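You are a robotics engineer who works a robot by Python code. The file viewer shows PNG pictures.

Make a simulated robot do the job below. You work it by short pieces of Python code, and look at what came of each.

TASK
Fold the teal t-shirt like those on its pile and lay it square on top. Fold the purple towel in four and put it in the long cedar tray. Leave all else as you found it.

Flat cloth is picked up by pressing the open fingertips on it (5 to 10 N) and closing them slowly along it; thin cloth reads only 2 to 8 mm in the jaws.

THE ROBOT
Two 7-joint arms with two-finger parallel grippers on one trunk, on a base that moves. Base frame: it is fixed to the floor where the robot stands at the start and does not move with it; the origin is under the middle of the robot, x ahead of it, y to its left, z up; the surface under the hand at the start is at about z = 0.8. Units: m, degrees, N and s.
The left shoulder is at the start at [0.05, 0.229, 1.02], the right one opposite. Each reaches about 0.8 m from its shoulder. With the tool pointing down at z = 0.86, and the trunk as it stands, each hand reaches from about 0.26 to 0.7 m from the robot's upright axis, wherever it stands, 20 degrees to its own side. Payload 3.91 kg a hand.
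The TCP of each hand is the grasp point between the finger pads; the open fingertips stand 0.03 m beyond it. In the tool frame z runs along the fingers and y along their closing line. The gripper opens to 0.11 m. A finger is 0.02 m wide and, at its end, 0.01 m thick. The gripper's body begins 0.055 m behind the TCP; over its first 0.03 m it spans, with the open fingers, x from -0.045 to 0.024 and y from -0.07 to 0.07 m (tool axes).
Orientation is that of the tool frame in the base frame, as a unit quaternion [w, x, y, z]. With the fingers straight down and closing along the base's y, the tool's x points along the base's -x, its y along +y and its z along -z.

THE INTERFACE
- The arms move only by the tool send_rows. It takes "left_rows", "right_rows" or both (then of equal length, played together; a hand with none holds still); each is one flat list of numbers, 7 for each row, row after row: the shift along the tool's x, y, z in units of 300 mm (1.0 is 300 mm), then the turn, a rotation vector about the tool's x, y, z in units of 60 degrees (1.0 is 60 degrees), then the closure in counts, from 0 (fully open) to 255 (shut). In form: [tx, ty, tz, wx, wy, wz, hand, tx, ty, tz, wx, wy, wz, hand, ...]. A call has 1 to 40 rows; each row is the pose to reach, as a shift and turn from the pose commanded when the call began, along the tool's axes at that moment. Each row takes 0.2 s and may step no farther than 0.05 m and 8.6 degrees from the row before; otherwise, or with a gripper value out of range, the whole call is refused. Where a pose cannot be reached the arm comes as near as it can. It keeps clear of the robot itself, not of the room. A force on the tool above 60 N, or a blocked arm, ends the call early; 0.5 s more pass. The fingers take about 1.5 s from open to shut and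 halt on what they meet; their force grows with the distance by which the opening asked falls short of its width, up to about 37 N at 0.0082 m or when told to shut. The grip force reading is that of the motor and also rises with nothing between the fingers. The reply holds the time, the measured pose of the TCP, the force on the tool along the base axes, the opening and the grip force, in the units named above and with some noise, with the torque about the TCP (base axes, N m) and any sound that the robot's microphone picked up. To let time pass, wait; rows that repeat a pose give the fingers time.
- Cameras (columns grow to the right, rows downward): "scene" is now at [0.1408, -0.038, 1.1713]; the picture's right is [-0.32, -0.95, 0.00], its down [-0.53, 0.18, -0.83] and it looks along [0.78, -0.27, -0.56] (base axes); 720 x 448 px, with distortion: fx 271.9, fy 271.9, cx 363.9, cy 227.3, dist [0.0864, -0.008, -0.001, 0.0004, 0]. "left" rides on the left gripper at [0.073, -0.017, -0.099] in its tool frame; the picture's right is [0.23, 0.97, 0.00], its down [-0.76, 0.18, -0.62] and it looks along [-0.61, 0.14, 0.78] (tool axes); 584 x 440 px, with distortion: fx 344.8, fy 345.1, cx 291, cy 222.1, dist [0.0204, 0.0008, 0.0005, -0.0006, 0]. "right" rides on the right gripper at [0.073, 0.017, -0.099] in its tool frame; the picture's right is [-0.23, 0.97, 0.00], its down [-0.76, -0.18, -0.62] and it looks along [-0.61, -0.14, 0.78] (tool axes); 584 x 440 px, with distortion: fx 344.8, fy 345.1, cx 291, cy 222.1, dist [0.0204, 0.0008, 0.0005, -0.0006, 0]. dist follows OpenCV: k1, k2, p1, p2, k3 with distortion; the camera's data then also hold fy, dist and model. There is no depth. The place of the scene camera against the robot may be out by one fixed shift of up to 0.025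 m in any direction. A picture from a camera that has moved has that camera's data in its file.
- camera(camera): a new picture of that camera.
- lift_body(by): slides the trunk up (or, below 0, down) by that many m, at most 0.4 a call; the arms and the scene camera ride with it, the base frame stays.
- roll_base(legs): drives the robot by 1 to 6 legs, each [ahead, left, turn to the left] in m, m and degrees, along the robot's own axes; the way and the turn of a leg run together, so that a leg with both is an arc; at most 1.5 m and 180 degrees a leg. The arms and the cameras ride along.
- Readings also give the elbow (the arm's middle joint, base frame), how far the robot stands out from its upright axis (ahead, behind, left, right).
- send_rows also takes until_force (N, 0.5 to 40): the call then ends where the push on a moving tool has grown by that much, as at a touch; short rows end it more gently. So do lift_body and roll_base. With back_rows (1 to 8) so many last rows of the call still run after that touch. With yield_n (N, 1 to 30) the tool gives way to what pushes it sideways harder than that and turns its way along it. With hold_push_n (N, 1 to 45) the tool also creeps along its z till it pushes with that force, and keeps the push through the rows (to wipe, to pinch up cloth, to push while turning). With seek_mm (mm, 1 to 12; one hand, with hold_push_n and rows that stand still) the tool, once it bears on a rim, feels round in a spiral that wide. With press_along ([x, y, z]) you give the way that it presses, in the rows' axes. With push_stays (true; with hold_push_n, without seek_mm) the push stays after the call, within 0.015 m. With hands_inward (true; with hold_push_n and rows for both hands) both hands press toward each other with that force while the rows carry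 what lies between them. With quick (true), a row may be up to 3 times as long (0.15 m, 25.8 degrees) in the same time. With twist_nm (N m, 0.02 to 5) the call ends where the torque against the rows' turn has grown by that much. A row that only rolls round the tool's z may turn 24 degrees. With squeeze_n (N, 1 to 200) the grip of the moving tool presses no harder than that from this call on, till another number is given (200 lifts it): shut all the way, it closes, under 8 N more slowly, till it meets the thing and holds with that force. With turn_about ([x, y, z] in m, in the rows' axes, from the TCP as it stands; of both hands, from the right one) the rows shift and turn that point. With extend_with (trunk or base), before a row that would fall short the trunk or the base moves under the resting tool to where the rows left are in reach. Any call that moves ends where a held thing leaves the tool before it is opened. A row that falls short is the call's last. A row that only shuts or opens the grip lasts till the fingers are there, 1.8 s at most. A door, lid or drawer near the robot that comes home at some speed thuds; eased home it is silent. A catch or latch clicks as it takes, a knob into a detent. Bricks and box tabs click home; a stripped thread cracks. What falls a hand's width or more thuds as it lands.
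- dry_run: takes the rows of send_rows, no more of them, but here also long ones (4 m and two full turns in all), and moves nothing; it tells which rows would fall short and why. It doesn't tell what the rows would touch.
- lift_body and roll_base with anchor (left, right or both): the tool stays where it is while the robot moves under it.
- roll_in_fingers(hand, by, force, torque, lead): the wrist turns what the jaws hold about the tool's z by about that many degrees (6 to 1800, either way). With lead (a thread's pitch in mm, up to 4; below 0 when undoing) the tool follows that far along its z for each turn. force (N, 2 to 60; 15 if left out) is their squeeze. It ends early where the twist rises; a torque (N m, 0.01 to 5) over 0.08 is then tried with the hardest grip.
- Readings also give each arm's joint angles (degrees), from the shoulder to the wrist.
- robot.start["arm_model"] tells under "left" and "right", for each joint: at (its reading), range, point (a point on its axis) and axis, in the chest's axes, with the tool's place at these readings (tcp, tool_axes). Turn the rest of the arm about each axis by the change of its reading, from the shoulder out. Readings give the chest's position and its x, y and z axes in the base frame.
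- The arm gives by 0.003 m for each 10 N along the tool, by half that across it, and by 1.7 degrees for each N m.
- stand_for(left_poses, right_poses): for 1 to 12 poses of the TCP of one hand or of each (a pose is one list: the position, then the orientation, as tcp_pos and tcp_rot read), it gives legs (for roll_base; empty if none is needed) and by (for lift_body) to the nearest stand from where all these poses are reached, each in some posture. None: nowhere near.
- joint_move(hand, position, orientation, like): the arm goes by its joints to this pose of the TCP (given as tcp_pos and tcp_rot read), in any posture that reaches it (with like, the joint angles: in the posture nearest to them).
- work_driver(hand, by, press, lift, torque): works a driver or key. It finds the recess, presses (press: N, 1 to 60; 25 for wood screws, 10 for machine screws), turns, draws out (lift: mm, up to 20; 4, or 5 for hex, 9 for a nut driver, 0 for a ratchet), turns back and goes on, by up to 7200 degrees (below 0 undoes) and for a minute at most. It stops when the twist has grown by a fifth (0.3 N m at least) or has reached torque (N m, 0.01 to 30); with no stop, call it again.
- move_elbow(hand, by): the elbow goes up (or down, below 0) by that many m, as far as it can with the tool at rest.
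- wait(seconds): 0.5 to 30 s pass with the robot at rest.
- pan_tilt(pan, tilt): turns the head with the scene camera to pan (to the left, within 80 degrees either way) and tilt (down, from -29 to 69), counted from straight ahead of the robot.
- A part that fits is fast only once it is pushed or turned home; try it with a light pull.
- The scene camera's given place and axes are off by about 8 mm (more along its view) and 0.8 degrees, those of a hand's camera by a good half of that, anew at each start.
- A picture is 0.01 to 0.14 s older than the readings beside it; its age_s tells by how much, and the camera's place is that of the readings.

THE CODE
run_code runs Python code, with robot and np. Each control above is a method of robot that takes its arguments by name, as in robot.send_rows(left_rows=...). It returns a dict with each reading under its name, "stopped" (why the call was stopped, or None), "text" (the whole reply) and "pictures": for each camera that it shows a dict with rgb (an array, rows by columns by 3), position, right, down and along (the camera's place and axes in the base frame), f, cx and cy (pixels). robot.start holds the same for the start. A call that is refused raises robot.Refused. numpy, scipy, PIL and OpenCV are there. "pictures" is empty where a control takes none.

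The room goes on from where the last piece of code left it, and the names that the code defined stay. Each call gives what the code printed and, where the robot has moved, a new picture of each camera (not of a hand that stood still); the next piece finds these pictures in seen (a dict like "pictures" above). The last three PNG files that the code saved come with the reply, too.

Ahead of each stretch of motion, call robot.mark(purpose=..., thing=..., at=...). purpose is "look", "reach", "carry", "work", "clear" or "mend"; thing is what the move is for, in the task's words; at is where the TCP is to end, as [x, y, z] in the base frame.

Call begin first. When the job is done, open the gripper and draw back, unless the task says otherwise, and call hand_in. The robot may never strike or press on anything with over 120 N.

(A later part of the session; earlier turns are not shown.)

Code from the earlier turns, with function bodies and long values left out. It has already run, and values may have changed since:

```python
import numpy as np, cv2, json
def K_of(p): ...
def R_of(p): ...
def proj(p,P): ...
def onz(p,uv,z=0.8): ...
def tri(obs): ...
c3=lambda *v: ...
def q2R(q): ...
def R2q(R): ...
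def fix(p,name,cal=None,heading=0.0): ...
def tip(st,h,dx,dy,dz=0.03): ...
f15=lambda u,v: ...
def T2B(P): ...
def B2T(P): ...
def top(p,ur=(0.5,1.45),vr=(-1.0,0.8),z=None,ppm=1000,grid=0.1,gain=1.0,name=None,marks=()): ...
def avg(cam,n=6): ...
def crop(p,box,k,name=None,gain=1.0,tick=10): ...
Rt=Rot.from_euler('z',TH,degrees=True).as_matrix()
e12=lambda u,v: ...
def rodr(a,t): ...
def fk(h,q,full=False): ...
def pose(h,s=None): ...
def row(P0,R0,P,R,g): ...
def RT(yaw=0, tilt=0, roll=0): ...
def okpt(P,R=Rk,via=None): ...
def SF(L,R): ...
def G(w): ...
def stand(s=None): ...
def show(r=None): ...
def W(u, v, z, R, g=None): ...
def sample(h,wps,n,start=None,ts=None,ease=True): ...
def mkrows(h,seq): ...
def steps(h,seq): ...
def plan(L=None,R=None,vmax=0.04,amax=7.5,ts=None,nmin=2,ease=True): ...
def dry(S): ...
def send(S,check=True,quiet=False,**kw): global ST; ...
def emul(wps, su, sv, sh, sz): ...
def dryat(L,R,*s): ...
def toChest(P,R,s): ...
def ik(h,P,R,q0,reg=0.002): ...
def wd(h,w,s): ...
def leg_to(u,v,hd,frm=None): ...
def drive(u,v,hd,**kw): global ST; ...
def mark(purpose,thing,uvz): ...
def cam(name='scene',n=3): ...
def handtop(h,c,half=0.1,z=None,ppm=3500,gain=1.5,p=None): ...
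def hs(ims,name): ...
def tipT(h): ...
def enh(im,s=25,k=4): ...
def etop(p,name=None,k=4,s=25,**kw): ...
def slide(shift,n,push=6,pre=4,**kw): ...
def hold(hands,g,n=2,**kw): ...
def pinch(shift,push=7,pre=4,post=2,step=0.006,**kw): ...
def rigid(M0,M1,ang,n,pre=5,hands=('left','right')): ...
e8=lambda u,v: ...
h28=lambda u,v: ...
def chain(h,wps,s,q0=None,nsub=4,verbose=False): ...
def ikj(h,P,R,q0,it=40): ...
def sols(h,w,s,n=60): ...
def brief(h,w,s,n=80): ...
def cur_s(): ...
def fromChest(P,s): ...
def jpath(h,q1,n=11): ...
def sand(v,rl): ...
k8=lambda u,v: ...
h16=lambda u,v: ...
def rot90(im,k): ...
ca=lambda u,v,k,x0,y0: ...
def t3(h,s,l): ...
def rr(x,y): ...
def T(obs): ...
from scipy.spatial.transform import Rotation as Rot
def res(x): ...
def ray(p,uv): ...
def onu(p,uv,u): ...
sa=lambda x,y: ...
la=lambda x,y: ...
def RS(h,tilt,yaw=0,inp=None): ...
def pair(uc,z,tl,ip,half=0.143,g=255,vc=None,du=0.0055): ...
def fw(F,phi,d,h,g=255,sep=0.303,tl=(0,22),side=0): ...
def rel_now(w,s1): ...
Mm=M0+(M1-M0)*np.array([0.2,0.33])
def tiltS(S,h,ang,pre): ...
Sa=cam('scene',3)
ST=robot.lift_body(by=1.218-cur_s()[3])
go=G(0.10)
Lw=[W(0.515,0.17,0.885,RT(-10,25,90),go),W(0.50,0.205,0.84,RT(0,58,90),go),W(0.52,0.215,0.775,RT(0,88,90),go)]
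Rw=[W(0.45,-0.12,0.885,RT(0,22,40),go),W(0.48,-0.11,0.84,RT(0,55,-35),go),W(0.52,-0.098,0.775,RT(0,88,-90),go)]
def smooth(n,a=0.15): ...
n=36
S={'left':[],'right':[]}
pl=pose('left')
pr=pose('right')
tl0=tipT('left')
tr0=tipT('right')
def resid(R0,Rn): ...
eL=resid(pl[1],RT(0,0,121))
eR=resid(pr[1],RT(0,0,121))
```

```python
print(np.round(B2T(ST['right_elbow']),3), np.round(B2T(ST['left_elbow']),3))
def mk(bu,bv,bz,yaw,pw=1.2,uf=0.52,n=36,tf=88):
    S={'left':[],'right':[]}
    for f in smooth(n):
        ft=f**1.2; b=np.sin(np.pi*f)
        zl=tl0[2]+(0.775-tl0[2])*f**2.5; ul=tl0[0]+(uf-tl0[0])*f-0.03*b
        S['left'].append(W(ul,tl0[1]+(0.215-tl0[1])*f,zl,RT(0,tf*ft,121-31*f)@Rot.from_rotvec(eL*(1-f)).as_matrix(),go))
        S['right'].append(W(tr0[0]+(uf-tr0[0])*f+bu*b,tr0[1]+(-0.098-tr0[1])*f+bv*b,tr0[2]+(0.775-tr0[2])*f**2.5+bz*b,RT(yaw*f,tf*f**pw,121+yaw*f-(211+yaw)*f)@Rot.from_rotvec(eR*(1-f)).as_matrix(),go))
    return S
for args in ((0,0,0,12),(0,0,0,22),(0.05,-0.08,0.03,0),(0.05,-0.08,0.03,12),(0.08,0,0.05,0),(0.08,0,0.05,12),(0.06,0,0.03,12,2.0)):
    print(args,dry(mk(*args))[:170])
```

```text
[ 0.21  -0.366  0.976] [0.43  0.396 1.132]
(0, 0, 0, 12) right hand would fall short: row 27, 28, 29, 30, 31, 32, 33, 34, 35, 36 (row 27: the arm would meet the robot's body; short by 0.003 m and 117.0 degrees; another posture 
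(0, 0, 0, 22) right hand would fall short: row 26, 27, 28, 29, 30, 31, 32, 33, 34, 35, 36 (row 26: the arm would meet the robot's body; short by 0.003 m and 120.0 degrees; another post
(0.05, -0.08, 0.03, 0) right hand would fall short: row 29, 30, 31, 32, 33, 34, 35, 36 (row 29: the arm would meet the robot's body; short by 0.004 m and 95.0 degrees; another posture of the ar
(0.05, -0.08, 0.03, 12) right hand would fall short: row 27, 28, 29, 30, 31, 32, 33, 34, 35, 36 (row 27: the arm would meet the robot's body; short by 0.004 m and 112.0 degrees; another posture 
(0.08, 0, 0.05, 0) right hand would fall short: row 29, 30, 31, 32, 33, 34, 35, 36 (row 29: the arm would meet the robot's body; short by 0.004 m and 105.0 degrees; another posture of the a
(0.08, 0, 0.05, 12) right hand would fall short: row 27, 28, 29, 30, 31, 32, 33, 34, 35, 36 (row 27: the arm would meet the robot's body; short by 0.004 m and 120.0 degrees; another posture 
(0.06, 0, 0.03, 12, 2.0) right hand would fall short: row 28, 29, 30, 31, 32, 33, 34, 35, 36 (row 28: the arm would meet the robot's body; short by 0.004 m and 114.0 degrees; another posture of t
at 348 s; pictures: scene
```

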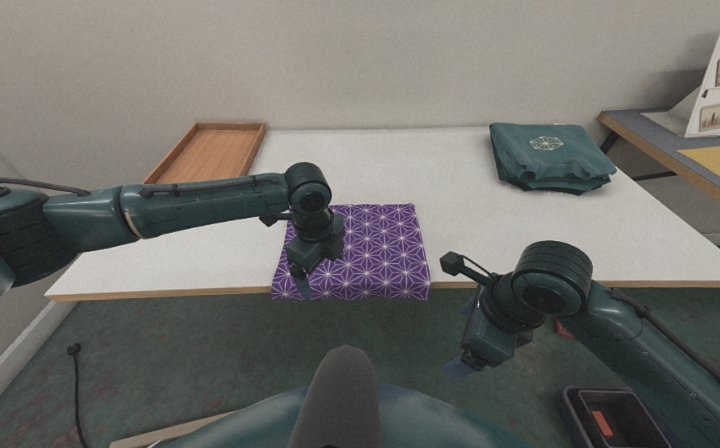

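```python
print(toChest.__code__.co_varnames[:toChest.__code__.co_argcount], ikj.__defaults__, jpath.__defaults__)
wR=W(0.505,-0.098,0.778,RT(0,88,-90),go)
Pc,Rc=toChest(wR[0],wR[1],*cur_s()) if toChest.__code__.co_argcount==6 else toChest(wR[0],wR[1],cur_s())
for q0 in ([10,35,-40,80,140,-60,-70],[10,45,-70,80,150,-70,-50],[0,25,-30,85,150,-50,-60],[10,35,-40,80,-30,60,90],[10,45,-60,80,-30,60,110]):
    r_=ikj('right',Pc,Rc,q0); print(r_ if not isinstance(r_,tuple) else [np.round(x,3) for x in r_])
print([j['range'] for j in robot.start['arm_model']['right']['joints']] if 'joints' in robot.start['arm_model']['right'] else robot.start['arm_model']['right'].keys())
```

```text
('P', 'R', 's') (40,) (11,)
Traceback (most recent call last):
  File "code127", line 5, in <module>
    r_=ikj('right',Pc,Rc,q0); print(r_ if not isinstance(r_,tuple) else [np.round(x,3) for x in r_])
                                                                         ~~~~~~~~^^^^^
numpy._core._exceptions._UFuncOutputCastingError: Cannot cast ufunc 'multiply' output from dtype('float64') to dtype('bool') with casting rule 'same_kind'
at 348 s; pictures: none, as the robot has not moved
```

```python
sols=[]
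for q0 in ([10,35,-40,80,140,-60,-70],[10,45,-70,80,150,-70,-50],[0,25,-30,85,150,-50,-60],[10,35,-40,80,-30,60,90],[10,45,-60,80,-30,60,110]):
    r_=ikj('right',Pc,Rc,q0); sols.append(r_[0]); print(np.round(r_[0]),r_[1:])
am=robot.start['arm_model']['right']
print(str(am)[:900])
jpath('right',sols[0])
```

```text
[   3.   31.  -70.   90.   94.   67. -150.] (True,)
[-28. -16.   1.  90. 160. -27.  93.] (True,)
[   3.   31.  -70.   90.   94.   67. -150.] (True,)
[ -2.  29. -63.  90. -90. -62.  30.] (True,)
[  28.   32. -105.   90.  -66.  -88.   35.] (True,)
{'at': [124.68, 57.53, -111.75, 91.78, 108.75, -97.59, 32.2], 'range': [[-66.0, 170.0], [-23.0, 147.0], [-147.0, 147.0], [2.0, 144.0], [-164.0, 164.0], [-115.0, 115.0], [-172.0, 172.0]], 'point': [[0.05, -0.1646, 0.0], [0.05, -0.229, 0.0], [0.0911, -0.3075, 0.0284], [0.2039, -0.4806, 0.0975], [0.2941, -0.4468, 0.1163], [0.4657, -0.3398, 0.1432], [0.4654, -0.3394, 0.0882]], 'axis': [[0.0, -1.0, 0.0], [0.5691, 0.0, -0.8223], [0.4414, -0.8437, 0.3055], [-0.2714, 0.199, 0.9417], [0.8412, 0.5245, 0.1316], [0.5301, -0.8479, -0.0094], [-0.0055, 0.0077, -1.0]], 'slides': [False, False, False, False, False, False, False], 'tcp': [0.4646, -0.3383, -0.0468], 'tool_axes': [[-1.0, 0.0032, 0.0055], [0.0033, 1.0, 0.0077], [-0.0055, 0.0077, -1.0]]}
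0.0 tip [ 0.412 -0.126  0.881] wrist [ 0.39 -0.16  1.1 ]
0.1 tip [ 0.42  -0.063  0.867] wrist [ 0.4  -0.15  1.07]
0.2 tip [ 0.427 -0.007  0.864] wrist [ 0.4  -0.14  1.03]
0.3 tip [0.437 0.037 0.869] wrist [ 0.4  -0.14  1.  ]
0.4 tip [0.453 0.064 0.875] wrist [ 0.39 -0.13  0.97]
0.5 tip [0.473 0.075 0.877] wrist [ 0.38 -0.12  0.93]
0.6 tip [0.496 0.068 0.871] wrist [ 0.37 -0.11  0.9 ]
0.7 tip [0.515 0.044 0.855] wrist [ 0.35 -0.11  0.87]
0.8 tip [0.526 0.006 0.832] wrist [ 0.33 -0.1   0.84]
0.9 tip [ 0.523 -0.042  0.804] wrist [ 0.31 -0.1   0.81]
1.0 tip [ 0.505 -0.098  0.778] wrist [ 0.29 -0.1   0.79]
at 348 s; pictures: none, as the robot has not moved
```

```python
jpath('right',sols[3])
q0=np.array(ST['right_joint angles']); q1=np.array(sols[3])
f0=fk('right',q0); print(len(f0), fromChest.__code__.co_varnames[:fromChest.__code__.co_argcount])
s_=cur_s()
def c2b(P_,R_):
    Rz=Rot.from_euler('z',s_[2],degrees=True).as_matrix()
    return T2B(Rz@P_+np.array([s_[0],s_[1],s_[3]])), Rt@Rz@R_
Pm,Rm=c2b(*f0[:2]); print(Pm-pr[0], np.degrees(Rot.from_matrix(Rm.T@pr[1]).magnitude()))
n=34; S={'left':[],'right':[]}
dR=Rot.from_matrix(pr[1]@Rm.T).as_rotvec()
for f in smooth(n):
    P_,R_=c2b(*fk('right',q0+(q1-q0)*f)[:2])
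    S['right'].append((P_+(pr[0]-Pm)*(1-f),Rot.from_rotvec(dR*(1-f)).as_matrix()@R_,go))
    b=np.sin(np.pi*f)
    S['left'].append(W(tl0[0]+(0.505-tl0[0])*f-0.025*b,tl0[1]+(0.215-tl0[1])*f,tl0[2]+(0.778-tl0[2])*f**2.5,RT(0,88*f**1.2,121-31*f)@Rot.from_rotvec(eL*(1-f)).as_matrix(),go))
print(max(np.degrees(Rot.from_matrix(S['right'][i][1].T@S['right'][i+1][1]).magnitude()) for i in range(n-1)))
print(dry(S))
```

```text
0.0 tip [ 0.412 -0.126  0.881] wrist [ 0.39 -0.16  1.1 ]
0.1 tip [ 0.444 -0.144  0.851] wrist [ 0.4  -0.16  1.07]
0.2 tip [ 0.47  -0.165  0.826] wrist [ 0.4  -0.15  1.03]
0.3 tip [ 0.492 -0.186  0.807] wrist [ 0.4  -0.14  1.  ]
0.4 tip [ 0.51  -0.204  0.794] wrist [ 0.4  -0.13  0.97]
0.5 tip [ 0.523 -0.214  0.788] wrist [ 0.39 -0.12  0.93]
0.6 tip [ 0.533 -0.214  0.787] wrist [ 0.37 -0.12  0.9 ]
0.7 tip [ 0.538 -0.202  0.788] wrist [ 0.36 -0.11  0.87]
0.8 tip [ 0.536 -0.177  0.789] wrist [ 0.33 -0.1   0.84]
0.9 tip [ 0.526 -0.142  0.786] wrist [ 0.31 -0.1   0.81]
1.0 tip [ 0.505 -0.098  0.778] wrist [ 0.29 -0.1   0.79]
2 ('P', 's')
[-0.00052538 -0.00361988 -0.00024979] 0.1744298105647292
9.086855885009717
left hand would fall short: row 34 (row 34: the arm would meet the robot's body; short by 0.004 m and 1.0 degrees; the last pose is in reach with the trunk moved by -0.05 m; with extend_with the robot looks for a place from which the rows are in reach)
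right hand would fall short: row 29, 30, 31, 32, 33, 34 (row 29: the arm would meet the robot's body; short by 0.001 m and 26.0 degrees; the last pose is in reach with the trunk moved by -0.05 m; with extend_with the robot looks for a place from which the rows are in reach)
at 348 s; pictures: scene
```

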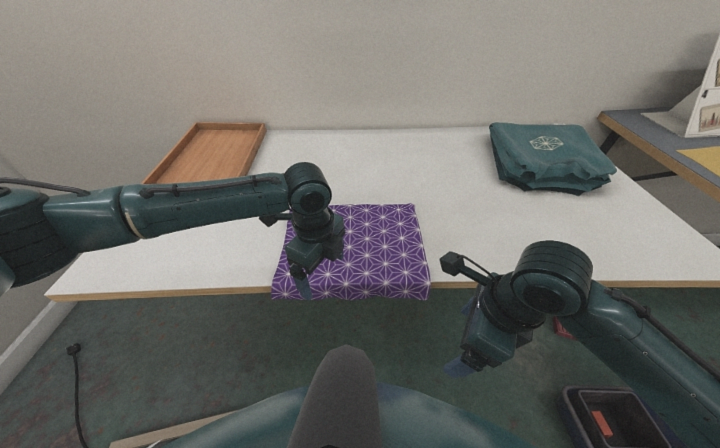

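```python
def clear(S,h):
    m=9
    for P_,R_,g_ in S[h]:
        w=0.11*(1-g_/255)/2
        pts=[P_+R_@np.array([x,sy*y,z]) for x in (-.01,.01) for sy in (-1,1) for y,z in ((w,.03),(w+.01,.03),(w+.022,-.0),(w+.025,-.05))]
        pts+=[P_+R_@np.array([x,y,-.055]) for x in (-.045,.024) for y in (-.07,0,.07)]
        T_=B2T(np.array(pts))
        d=np.hypot(np.maximum(0.577-T_[:,0],0),np.maximum(np.maximum(T_[:,2]-0.803,0.775-T_[:,2]),0))
        m=min(m,d.min())
    return round(m,3)
def mk2(uf,tf,zf,n=38):
    wR=W(uf,-0.098,zf,RT(0,tf,-90),go); Pc,Rc=toChest(wR[0],wR[1],cur_s())
    q1=np.array(ikj('right',Pc,Rc,sols[3])[0]); S={'left':[],'right':[]}
    for f in smooth(n,0.1):
        P_,R_=c2b(*fk('right',q0+(q1-q0)*f)[:2]); b=np.sin(np.pi*f)
        S['right'].append((P_+(pr[0]-Pm)*(1-f)+T2B([-0.035*np.sin(np.pi*f**1.3),0,0.05*b]),Rot.from_rotvec(dR*(1-f)).as_matrix()@R_,go))
        S['left'].append(W(tl0[0]+(uf-tl0[0])*f-0.03*b,tl0[1]+(0.215-tl0[1])*f,tl0[2]+(zf-tl0[2])*f**2.5,RT(0,tf*f**1.2,121-31*f)@Rot.from_rotvec(eL*(1-f)).as_matrix(),go))
    return S
for a in ((0.535,88,0.778),(0.535,82,0.778),(0.53,78,0.775)):
    S=mk2(*a); print(a,clear(S,'left'),clear(S,'right'),round(max(np.degrees(Rot.from_matrix(S['right'][i][1].T@S['right'][i+1][1]).magnitude()) for i in range(len(S['right'])-1)),1),dry(S)[:220])
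```

```text
(0.535, 88, 0.778) 0.047 0.032 7.8 right hand would fall short: row 33, 34, 35, 36, 37, 38 (row 33: the arm would meet the robot's body; short by 0.001 m and 42.0 degrees; another posture of the arm reaches the last pose; with extend_with the robot looks 
(0.535, 82, 0.778) 0.043 0.04 7.8 right hand would fall short: row 33, 34, 35, 36, 37, 38 (row 33: the arm would meet the robot's body; short by 0.002 m and 77.0 degrees; another posture of the arm reaches the last pose; with extend_with the robot looks 
(0.53, 78, 0.775) 0.042 0.042 7.8 right hand would fall short: row 32, 33, 34, 35, 36, 37, 38 (row 32: the arm would meet the robot's body; short by 0.003 m and 96.0 degrees; another posture of the arm reaches the last pose; with extend_with the robot lo
at 348 s; pictures: scene
```

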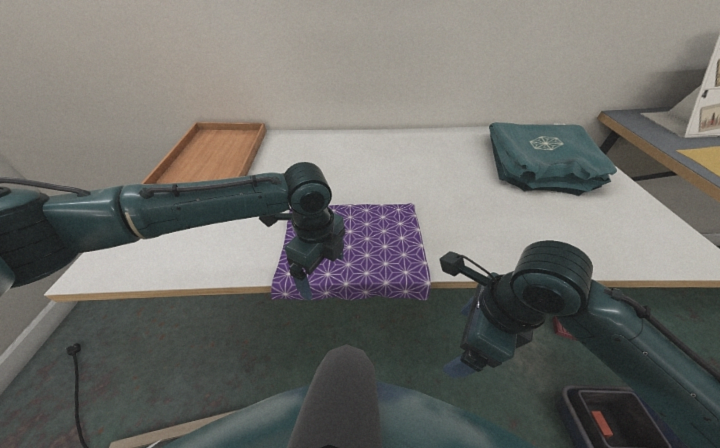

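```python
for uf,zf,tf in ((0.505,0.778,88),(0.50,0.82,82),(0.49,0.85,75),(0.51,0.86,80)):
    wR=W(uf,-0.098,zf,RT(0,tf,-90),go); Pc,Rc=toChest(wR[0],wR[1],cur_s())
    for seed in (sols[3],sols[4]):
        q1=np.array(ikj('right',Pc,Rc,seed)[0])
        S={'right':[(*c2b(*fk('right',q0+(q1-q0)*f)[:2]),go) for f in np.linspace(0,1,30)]}
        print((uf,zf,tf),np.round(q1),clear(S,'right'))
    print(dry({'right':[wR]})[:250])
```

```text
(0.505, 0.778, 88) [ -2.  29. -63.  90. -90. -62.  30.] 0.009
(0.505, 0.778, 88) [  28.   32. -105.   90.  -66.  -88.   35.] 0.043
right hand would fall short: row 1 (row 1: the arm would meet the robot's body; short by 0.022 m and 23.0 degrees; the last pose is in reach with the trunk moved by -0.05 m; with extend_with the robot looks for a place from which the rows are in reac
(0.5, 0.82, 82) [ -5.  34. -59. 106. -78. -59.  14.] 0.032
(0.5, 0.82, 82) [  30.   38. -104.  106.  -59.  -87.   25.] 0.05
right hand would fall short: row 1 (row 1: the arm would meet the robot's body; short by 0.043 m and 58.0 degrees; another posture of the arm reaches the last pose; with extend_with the robot looks for a place from which the rows are in reach)
(0.49, 0.85, 75) [ -8.  36. -55. 118. -64. -59.  -2.] 0.061
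(0.49, 0.85, 75) [  32.   43. -102.  118.  -50.  -87.   17.] 0.072
right hand would fall short: row 1 (row 1: the arm would meet the robot's body; short by 0.044 m and 82.0 degrees; another posture of the arm reaches the last pose; with extend_with the robot looks for a place from which the rows are in reach)
(0.51, 0.86, 80) [ -5.  35. -55. 115. -68. -58.   2.] 0.05
(0.51, 0.86, 80) [  34.   42. -102.  115.  -53.  -86.   19.] 0.059
right hand would fall short: row 1 (row 1: the arm would meet the robot's body; short by 0.046 m and 76.0 degrees; another posture of the arm reaches the last pose; with extend_with the robot looks for a place from which the rows are in reach)
at 348 s; pictures: scene
```

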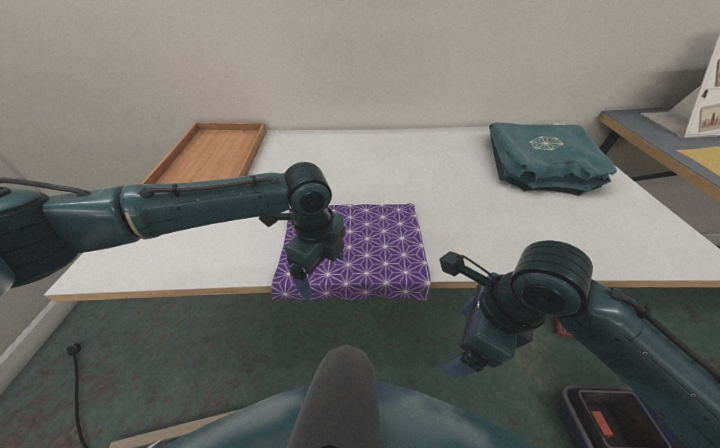

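```python
wR=W(0.51,-0.098,0.835,RT(0,76,-90),go); Pc,Rc=toChest(wR[0],wR[1],cur_s())
q1=np.array(ikj('right',Pc,Rc,[22,40,-92,110,-60,-80,20])[0]); print(np.round(q1))
print(clear({'right':[(*c2b(*fk('right',q0+(q1-q0)*f)[:2]),go) for f in np.linspace(0,1,30)]},'right'))
mark('reach','purple towel',[0.481,-0.098,0.842])
ST=robot.joint_move(hand='right',position=[float(x) for x in wR[0]],orientation=[float(x) for x in R2q(wR[1])],like=[float(x) for x in q1])
show()
S=plan(L=[W(0.505,0.19,0.86,RT(0,50,100),go),W(0.535,0.215,0.778,RT(0,86,90),go)],R=[W(0.515,-0.098,0.815,RT(0,80,-90),go),W(0.535,-0.098,0.778,RT(0,86,-90),go)],amax=8)
print(len(S['left']),clear(S,'left'),clear(S,'right'),dry(S))
```

```text
[ 24.  42. -91. 113. -54. -78.  15.]
0.052
t 351.3 stopped None stand [ 0.104  0.047 -0.7  ] chest z 1.2177 out [0.5, 0.3, 0.41, 0.48]
  left tcp [0.5489 0.1213 0.91  ] tip [0.5486 0.1211 0.88  ] F [ 0.2 -0.   0.2] w 0.0993 gf 0.0 q [72.5, 26.5, -88.7, 95.1, 74.5, -84.7, -50.8]
  right tcp [ 0.4808 -0.0982  0.8422] tip [ 0.5099 -0.0981  0.8349] F [-2.7 -0.4  1.3] w 0.0993 gf 0.0 q [21.7, 42.4, -87.6, 113.1, -54.9, -76.4, 14.4]
19 0.046 0.046 every row is in reach
at 351 s; pictures: scene, right
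```

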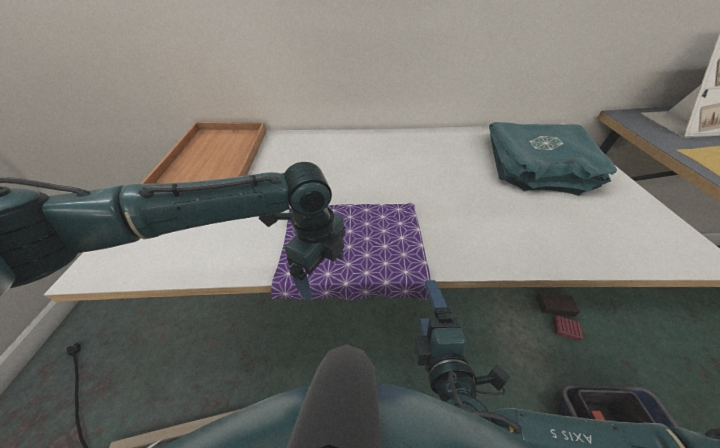

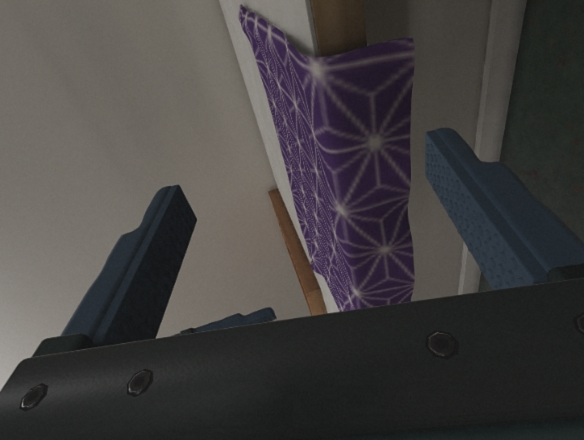

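```python
Rprev=cam('right',3)
mark('reach','purple towel',[0.505,0.215,0.78])
send(S)
La=cam('left',3); Ra=cam('right',4); Sa=cam('scene',4)
crop(La,(150,0,450,300),3,'a.png',gain=1.5); crop(Ra,(150,0,450,300),3,'b.png',gain=2.2)
crop(Sa,(255,260,445,320),7,'c.png',gain=1.3)
```

```text
t 356.1 stopped None stand [ 0.104  0.047 -0.7  ] chest z 1.2189 out [0.44, 0.3, 0.46, 0.44]
  left tcp [0.5056 0.2137 0.7801] tip [0.5356 0.2137 0.7781] F [-0.8  0.3  0.9] w 0.0993 gf 0.1 q [35.4, 34.1, -111.0, 90.0, -58.0, -87.3, 39.1]
  right tcp [ 0.5044 -0.0981  0.7794] tip [ 0.5343 -0.0982  0.7773] F [-3.   0.   1.2] w 0.0993 gf 0.1 q [20.2, 33.0, -88.8, 88.7, -69.8, -75.2, 31.6]
  > left joints allow a turn about the tool's z of: [230.0, -140.0]
  > right joints allow a turn about the tool's z of: [140.0, -220.0]
at 356 s; pictures: scene, right, left, a.png, b.png, c.png
```

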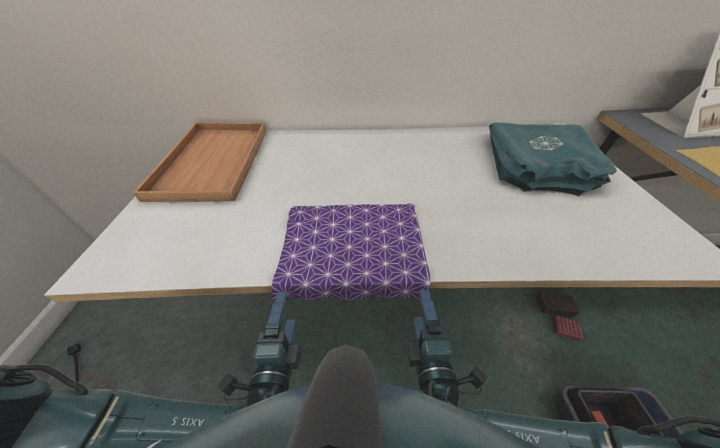

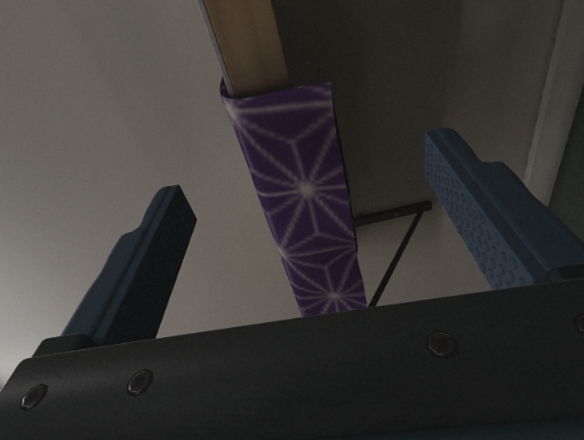

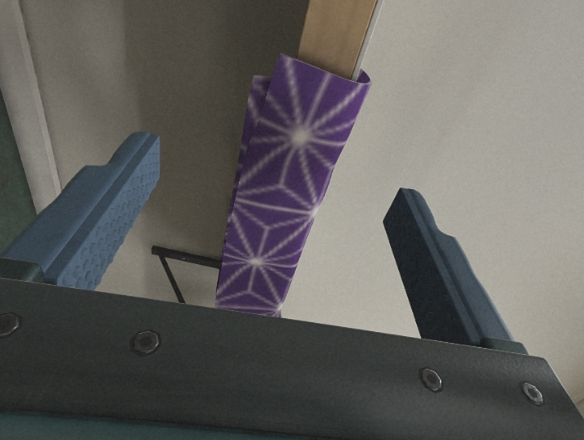

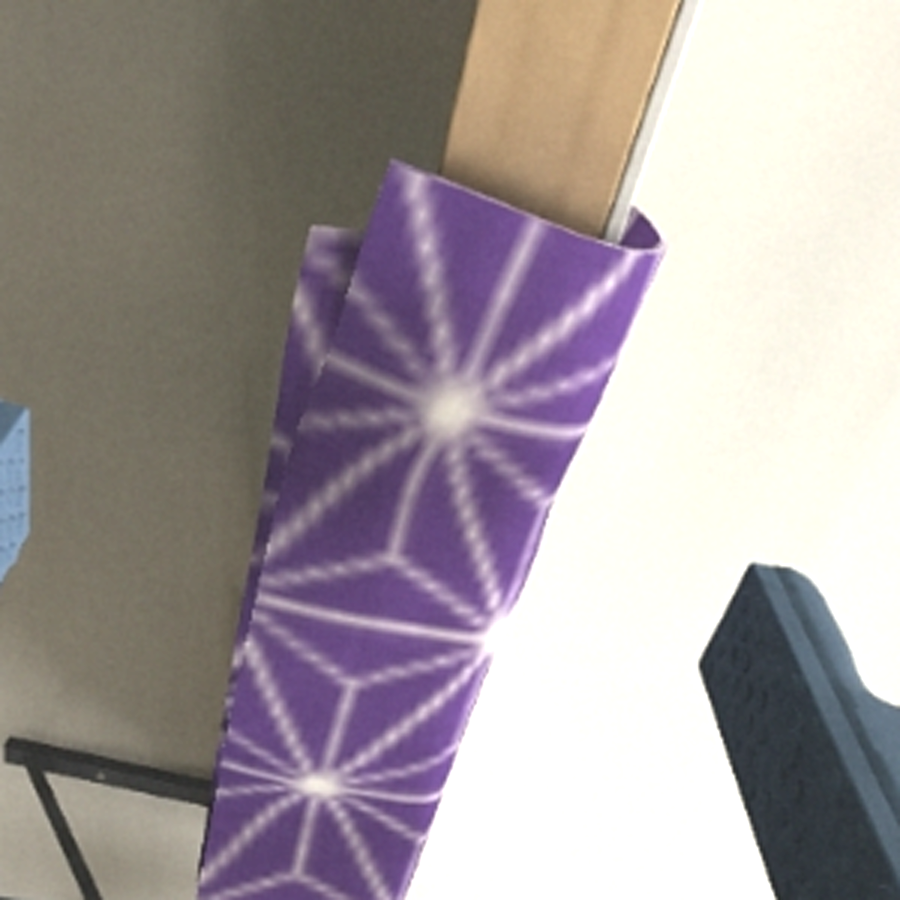

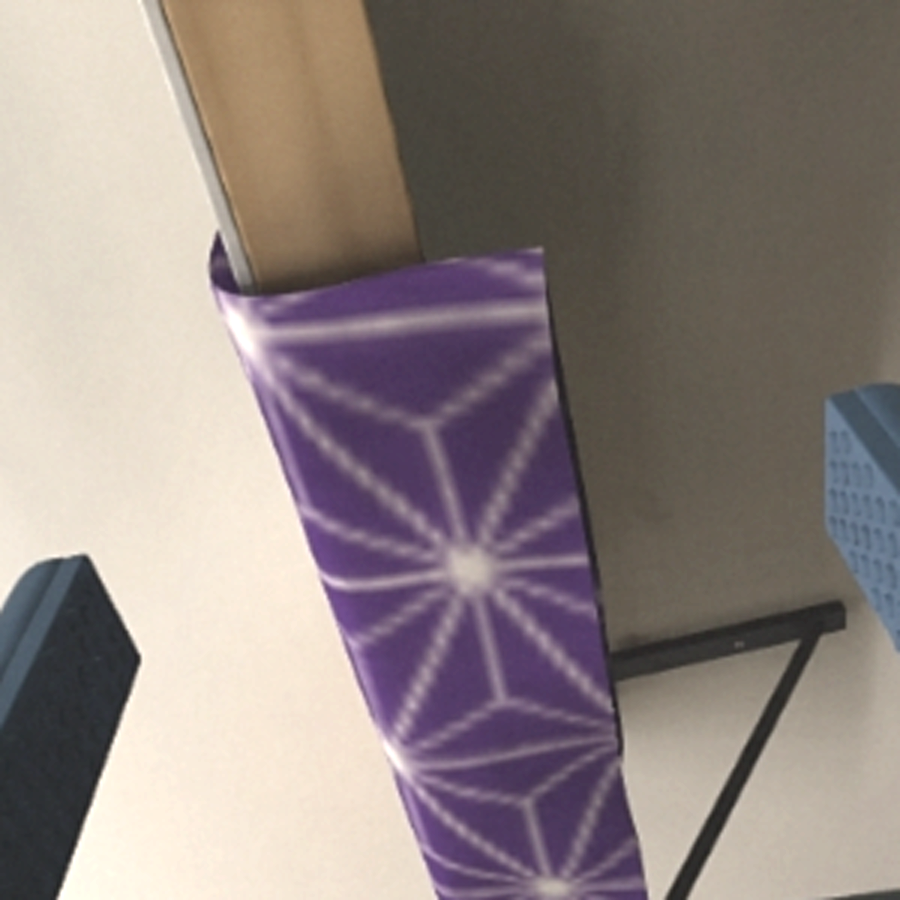

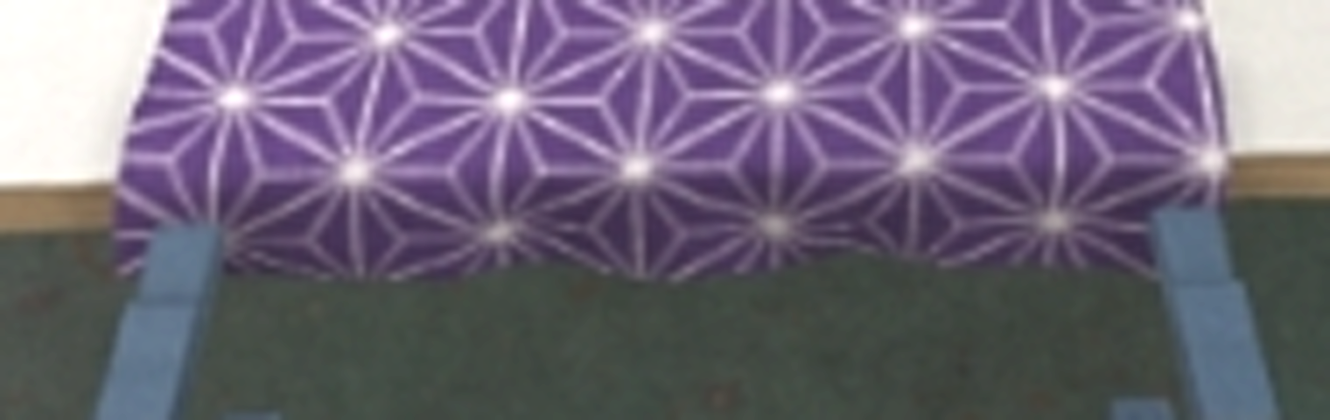

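```python
print('L top',T([(La,(280.5,53)),(Sa,(271.3,298.6))]))
print('R',T([(Ra,(330.5,82)),(Rprev,(413,39))]))
print('R star',T([(Ra,(306,189.5)),(Rprev,(375,143))]))
for u in (0.555,0.56,0.565,0.57,0.575): print(u,'L low corner',onu(La,(253,75),u),'low edge',onu(La,(243,140),u), 'slab bottom',onu(La,(300,45),0.577),onu(Ra,(285,60),0.577))
```

```text
L top (array([0.559, 0.258, 0.767]), [0.0012, 0.0012])
R (array([ 0.563, -0.122,  0.756]), [0.0011, 0.0011])
R star (array([ 0.57 , -0.067,  0.778]), [0.0004, 0.0004])
0.555 L low corner [0.555 0.247 0.758] low edge [0.555 0.219 0.758] slab bottom [0.577 0.258 0.773] [ 0.577 -0.133  0.773]
0.56 L low corner [0.56  0.246 0.757] low edge [0.56  0.216 0.757] slab bottom [0.577 0.258 0.773] [ 0.577 -0.133  0.773]
0.565 L low corner [0.565 0.244 0.757] low edge [0.565 0.214 0.756] slab bottom [0.577 0.258 0.773] [ 0.577 -0.133  0.773]
0.57 L low corner [0.57  0.243 0.756] low edge [0.57  0.211 0.756] slab bottom [0.577 0.258 0.773] [ 0.577 -0.133  0.773]
0.575 L low corner [0.575 0.241 0.755] low edge [0.575 0.209 0.755] slab bottom [0.577 0.258 0.773] [ 0.577 -0.133  0.773]
at 356 s; pictures: none, as the robot has not moved
```

```python
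def scoop(vs,tilt=86):
    S={}
    for h,v in vs.items():
        R_=RT(0,tilt,90 if h=='left' else -90); t0=tipT(h); rows=[]
        for f in (0.15,0.45,0.8,1.0):
            rows.append(W(t0[0]+(0.597-t0[0])*f,t0[1]+(v-t0[1])*min(1,f*1.5),t0[2]+(0.794-t0[2])*f,R_,G(0.10)))
        for u,w,z in ((.596,.10,.802),(.590,.10,.809),(.581,.092,.811),(.573,.082,.810),(.568,.072,.808),(.567,.06,.808),(.567,.048,.807),(.567,.036,.806),(.567,.024,.805),(.567,.014,.804)):
            rows.append(W(u,v,z,R_,G(w)))
        S[h]=rows
    return S
S=scoop({'left':0.225,'right':-0.102}); print(clear(S,'left'),clear(S,'right'))
mark('reach','purple towel',[0.537,0.225,0.806])
send(S)
La=cam('left',3); Ra=cam('right',3)
crop(La,(170,40,420,290),3,'a.png',gain=1.5); crop(Ra,(170,40,420,290),3,'b.png',gain=2.2)
```

```text
0.009 0.009
t 359.3 stopped None stand [ 0.104  0.047 -0.7  ] chest z 1.2181 out [0.46, 0.3, 0.47, 0.45]
  left tcp [0.5371 0.226  0.8058] tip [0.567  0.226  0.8037] F [-0.8  0.2  0.8] w 0.0139 gf 0.0 q [39.6, 37.7, -109.2, 93.9, -55.6, -83.3, 37.8]
  right tcp [ 0.537  -0.1021  0.8064] tip [ 0.567  -0.1022  0.8044] F [-2.8  0.1  1.4] w 0.0146 gf 2.3 q [24.0, 34.9, -87.0, 92.3, -65.7, -72.3, 28.3]
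  > left joints allow a turn about the tool's z of: [230.0, -140.0]
  > right joints allow a turn about the tool's z of: [150.0, -220.0]
at 359 s; pictures: scene, right, left, a.png, b.png
```

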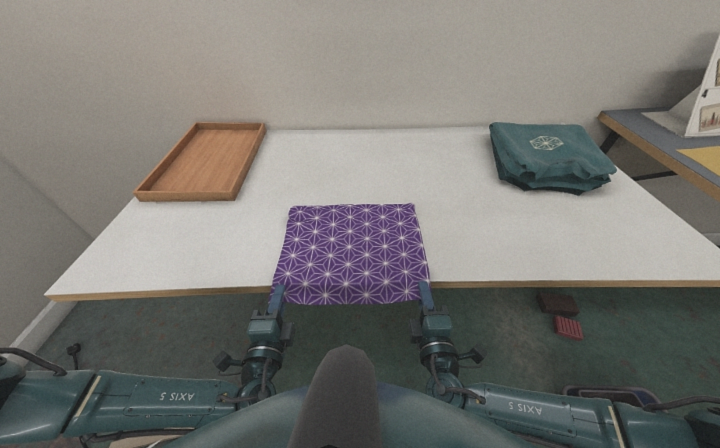

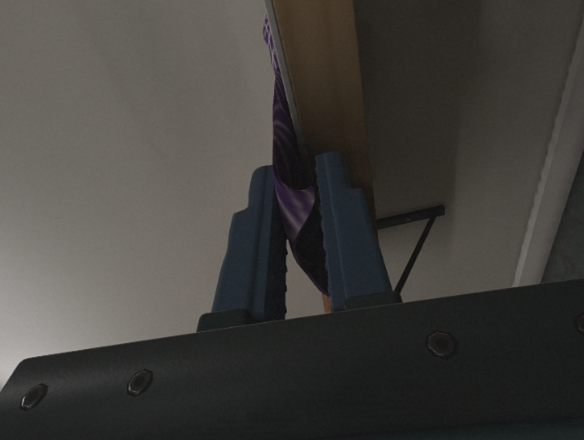

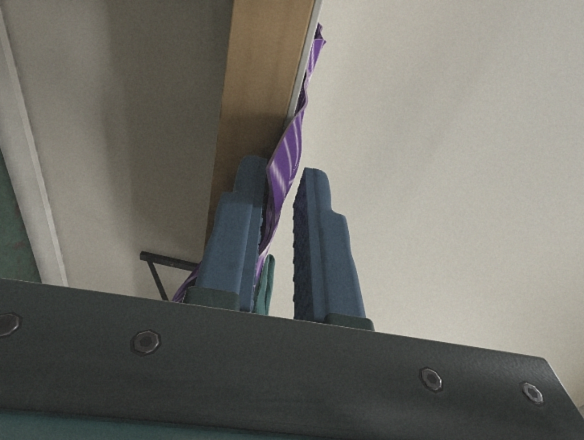

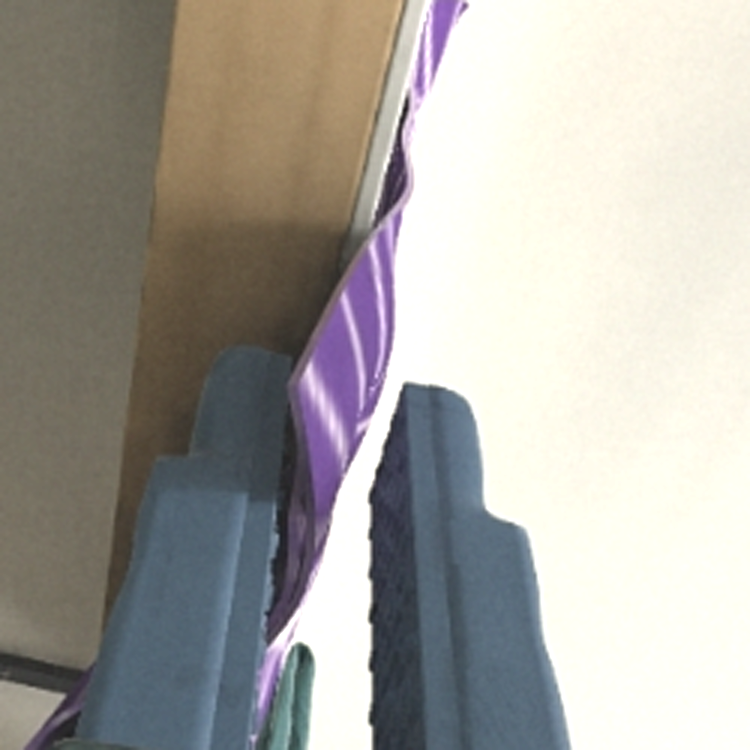

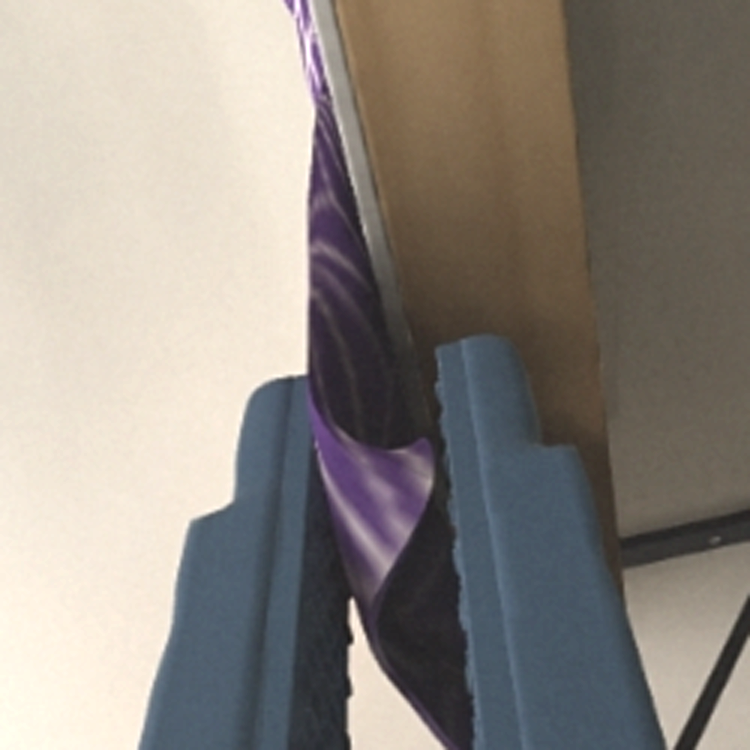

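```python
RLs,RRs=RT(0,86,90),RT(0,86,-90)
S={'left':[W(0.567,0.226,0.804,RLs,G(0.014))]*2+[W(0.567,0.226,0.804,RLs,255)]*2,
   'right':[W(0.563,-0.103,0.806,RRs,G(0.014)),W(0.560,-0.104,0.807,RRs,G(0.014))]+[W(0.560,-0.104,0.807,RRs,255)]*2}
send(S,squeeze_n=35)
La=cam('left',3); Ra=cam('right',3); Sa=cam('scene',4)
crop(La,(170,40,420,290),3,'a.png',gain=1.5); crop(Ra,(170,40,420,290),3,'b.png',gain=2.4)
top(Sa,ur=(0.45,0.9),vr=(-0.2,0.33),ppm=1800,grid=0.05,name='c.png',gain=1.2,z=0.805)
```

```text
t 360.9 stopped None stand [ 0.104  0.047 -0.7  ] chest z 1.2181 out [0.46, 0.3, 0.47, 0.45]
  left tcp [0.537  0.2259 0.807 ] tip [0.5669 0.2259 0.8048] F [-0.8  0.2  0.9] w 0.0027 gf 36.8 q [39.7, 37.8, -109.2, 94.2, -55.5, -83.3, 37.1]
  right tcp [ 0.5303 -0.1038  0.809 ] tip [ 0.5602 -0.1037  0.807 ] F [-3.   0.   1.3] w 0.0037 gf 10.6 q [23.5, 36.0, -87.2, 93.9, -66.3, -72.5, 28.0]
  > left joints allow a turn about the tool's z of: [230.0, -140.0]
  > right joints allow a turn about the tool's z of: [150.0, -220.0]
at 361 s; pictures: scene, right, left, a.png, b.png, c.png
```

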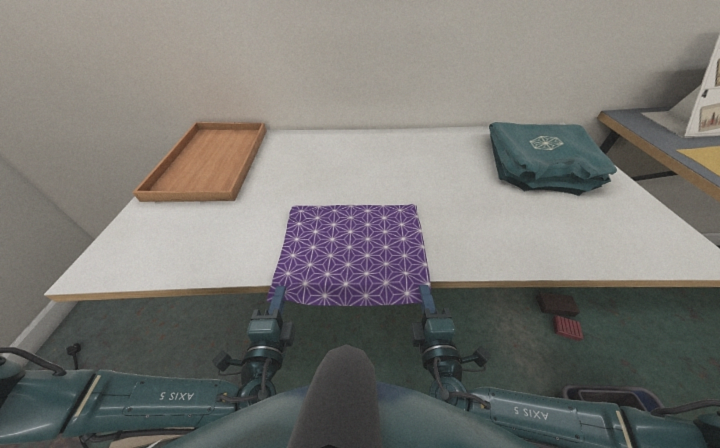

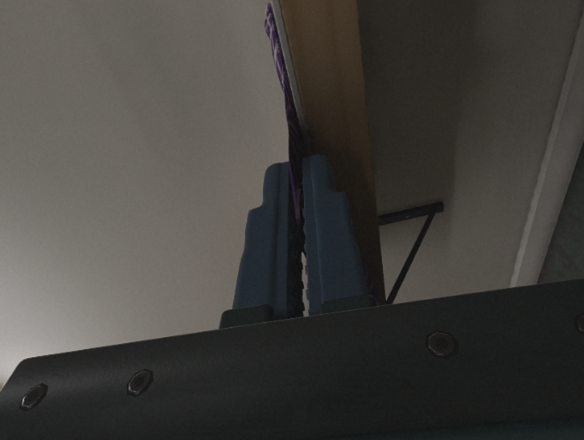

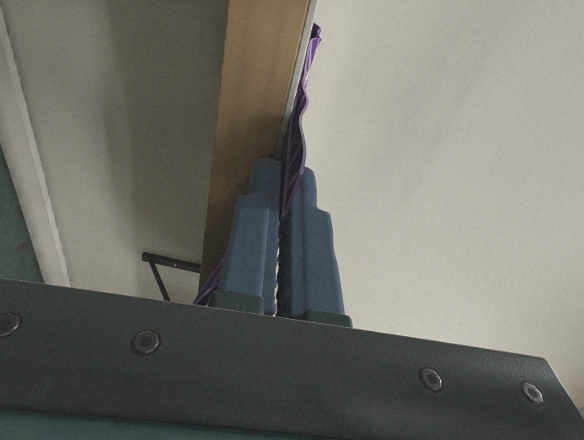

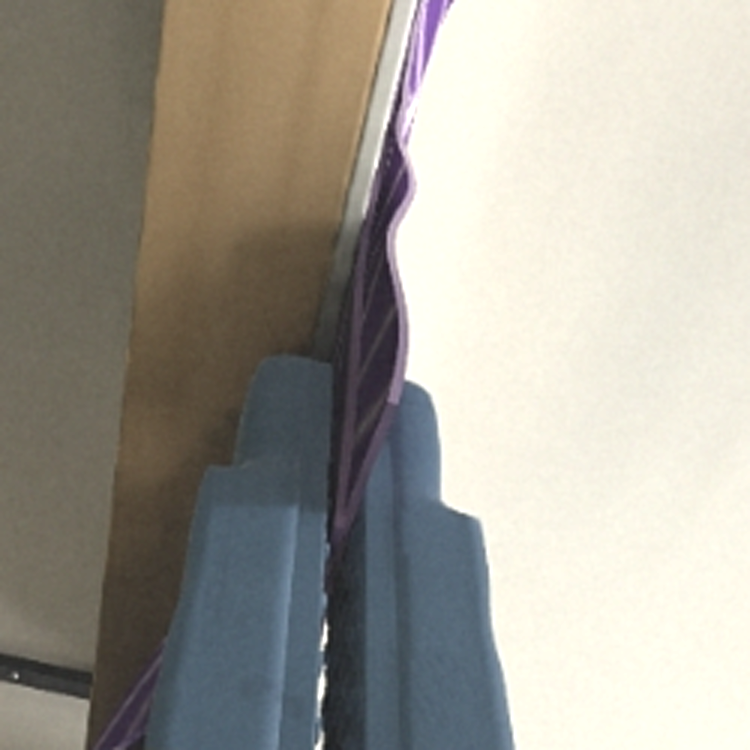

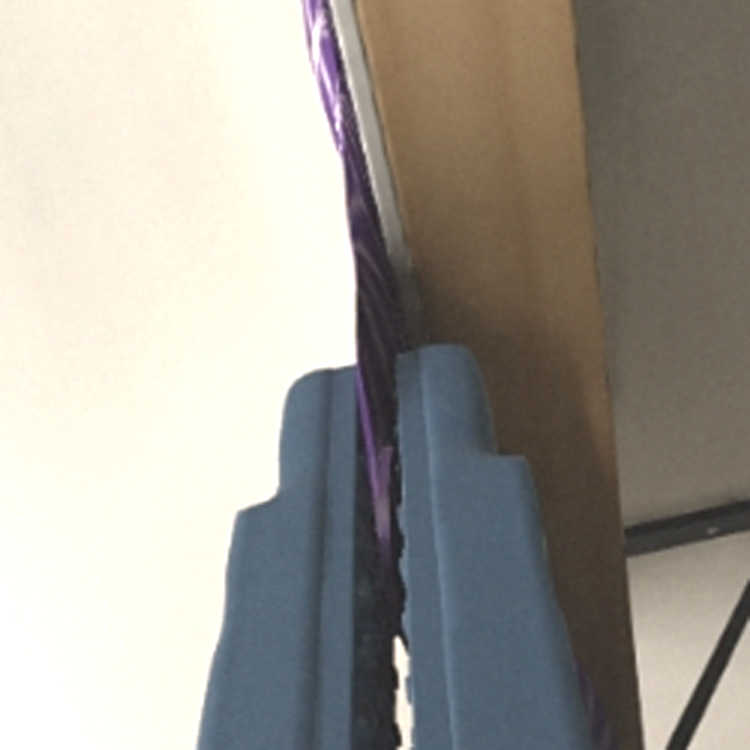

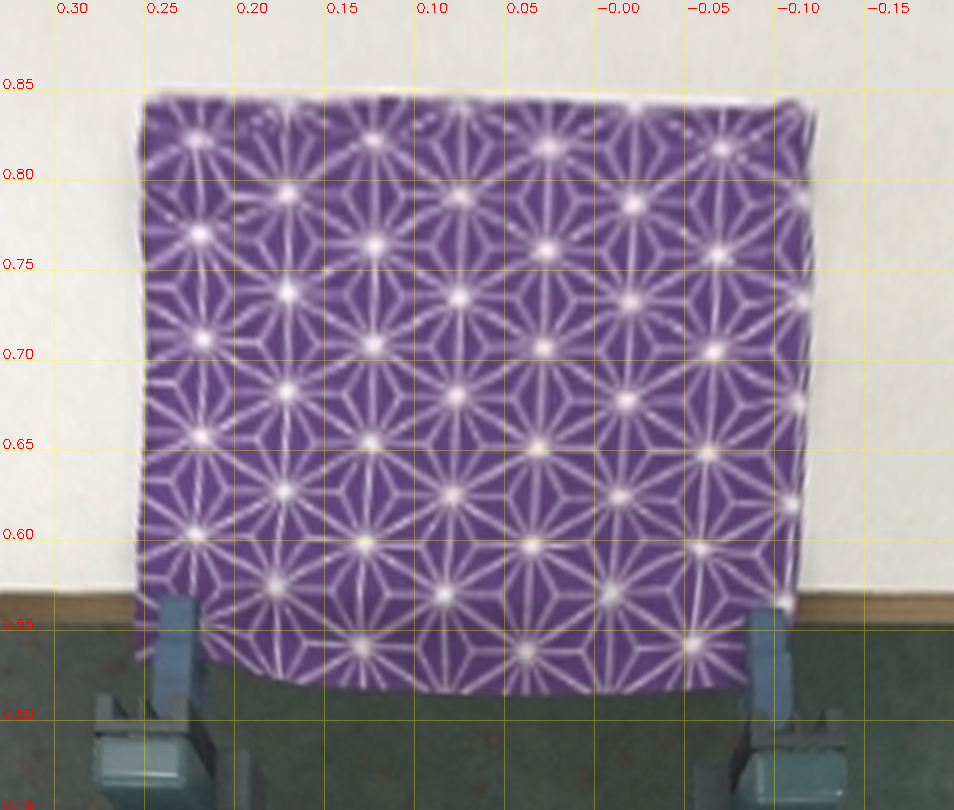

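```python
hold(['right'],255,1,squeeze_n=34)
def p2(u,z,tl,g=255,vl=0.228,vr=-0.106,du=0.003):
    return W(u+du,vl,z,RT(0,tl,90),g), W(u-du,vr,z,RT(0,tl,-90),g)
path=[(0.565,0.85,84),(0.572,0.97,76),(0.578,1.085,68),(0.60,1.108,66),(0.665,1.078,64),(0.735,1.035,62),(0.79,0.975,60),(0.835,0.92,58)]
ws=[p2(*p_) for p_ in path]
S=plan(L=[w[0] for w in ws],R=[w[1] for w in ws],vmax=0.03)
print(len(S['left']))
for i in range(0,len(S['left']),2): print(np.round(B2T(S['left'][i][0]+0.03*S['left'][i][1][:,2]),3),end=' ')
print(dry(S) if len(S['left'])<=40 else 'too long')
```

```text
t 361.2 stopped None stand [ 0.104  0.047 -0.7  ] chest z 1.2181 out [0.46, 0.3, 0.47, 0.45]
  left tcp [0.5369 0.2259 0.807 ] tip [0.5668 0.2258 0.8048] F [-0.8  0.2  0.8] w 0.0027 gf 37.1 q [39.7, 37.8, -109.2, 94.2, -55.5, -83.3, 37.1]
  right tcp [ 0.5302 -0.1038  0.809 ] tip [ 0.5602 -0.1036  0.807 ] F [-2.9 -0.   1.3] w 0.0037 gf 10.1 q [23.5, 36.0, -87.2, 93.9, -66.3, -72.5, 28.0]
  > right joints allow a turn about the tool's z of: [150.0, -220.0]
36
[0.567 0.226 0.812] [0.567 0.227 0.827] [0.568 0.228 0.845] [0.569 0.228 0.869] [0.571 0.228 0.899] [0.573 0.228 0.936] [0.575 0.228 0.98 ] [0.577 0.228 1.032] [0.581 0.228 1.082] [0.619 0.228 1.104] [0.67  0.228 1.077] [0.715 0.228 1.052] [0.75  0.228 1.024] [0.776 0.228 0.995] [0.796 0.228 0.971] [0.812 0.228 0.952] [0.824 0.228 0.938] [0.834 0.228 0.926] every row is in reach
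at 361 s; pictures: scene
```

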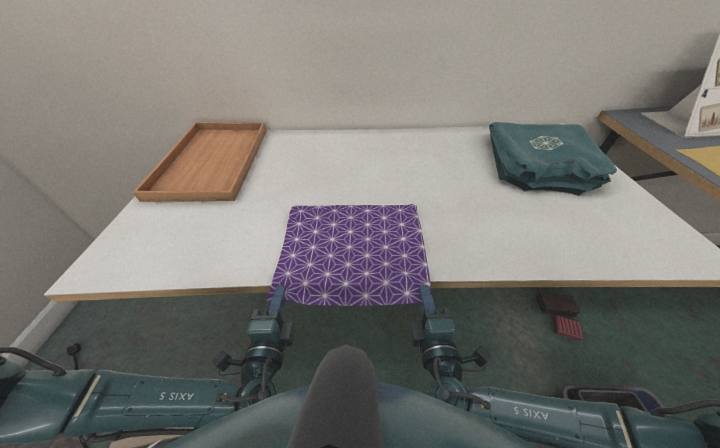

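```python
ws=[p2(*p_) for p_ in [(0.566,0.86,84),(0.575,0.98,76),(0.595,1.108,66)]]
S=plan(L=[w[0] for w in ws],R=[w[1] for w in ws],vmax=0.032)
mark('work','purple towel',[0.57,0.228,1.12])
send(S,squeeze_n=200)
Sa=cam('scene',3)
crop(Sa,(180,60,540,320),3,'a.png',gain=1.2)
```

```text
t 365.5 stopped None stand [ 0.104  0.047 -0.7  ] chest z 1.2177 out [0.5, 0.3, 0.54, 0.5]
  left tcp [0.5696 0.2286 1.1197] tip [0.5971 0.2285 1.1077] F [-0.6  0.   0.2] w 0.0027 gf 37.1 q [80.0, 56.7, -84.9, 140.0, 17.9, -84.8, -4.3]
  right tcp [ 0.5663 -0.1059  1.1207] tip [ 0.5937 -0.1059  1.1086] F [-2.2  0.2  0.9] w 0.0037 gf 10.6 q [56.4, 44.3, -59.9, 138.5, 11.8, -93.9, -20.7]
  > left joints allow a turn about the tool's z of: [210.0, -250.0]
  > right joints allow a turn about the tool's z of: [180.0, -210.0]
at 367 s; pictures: scene, right, left, a.png
```

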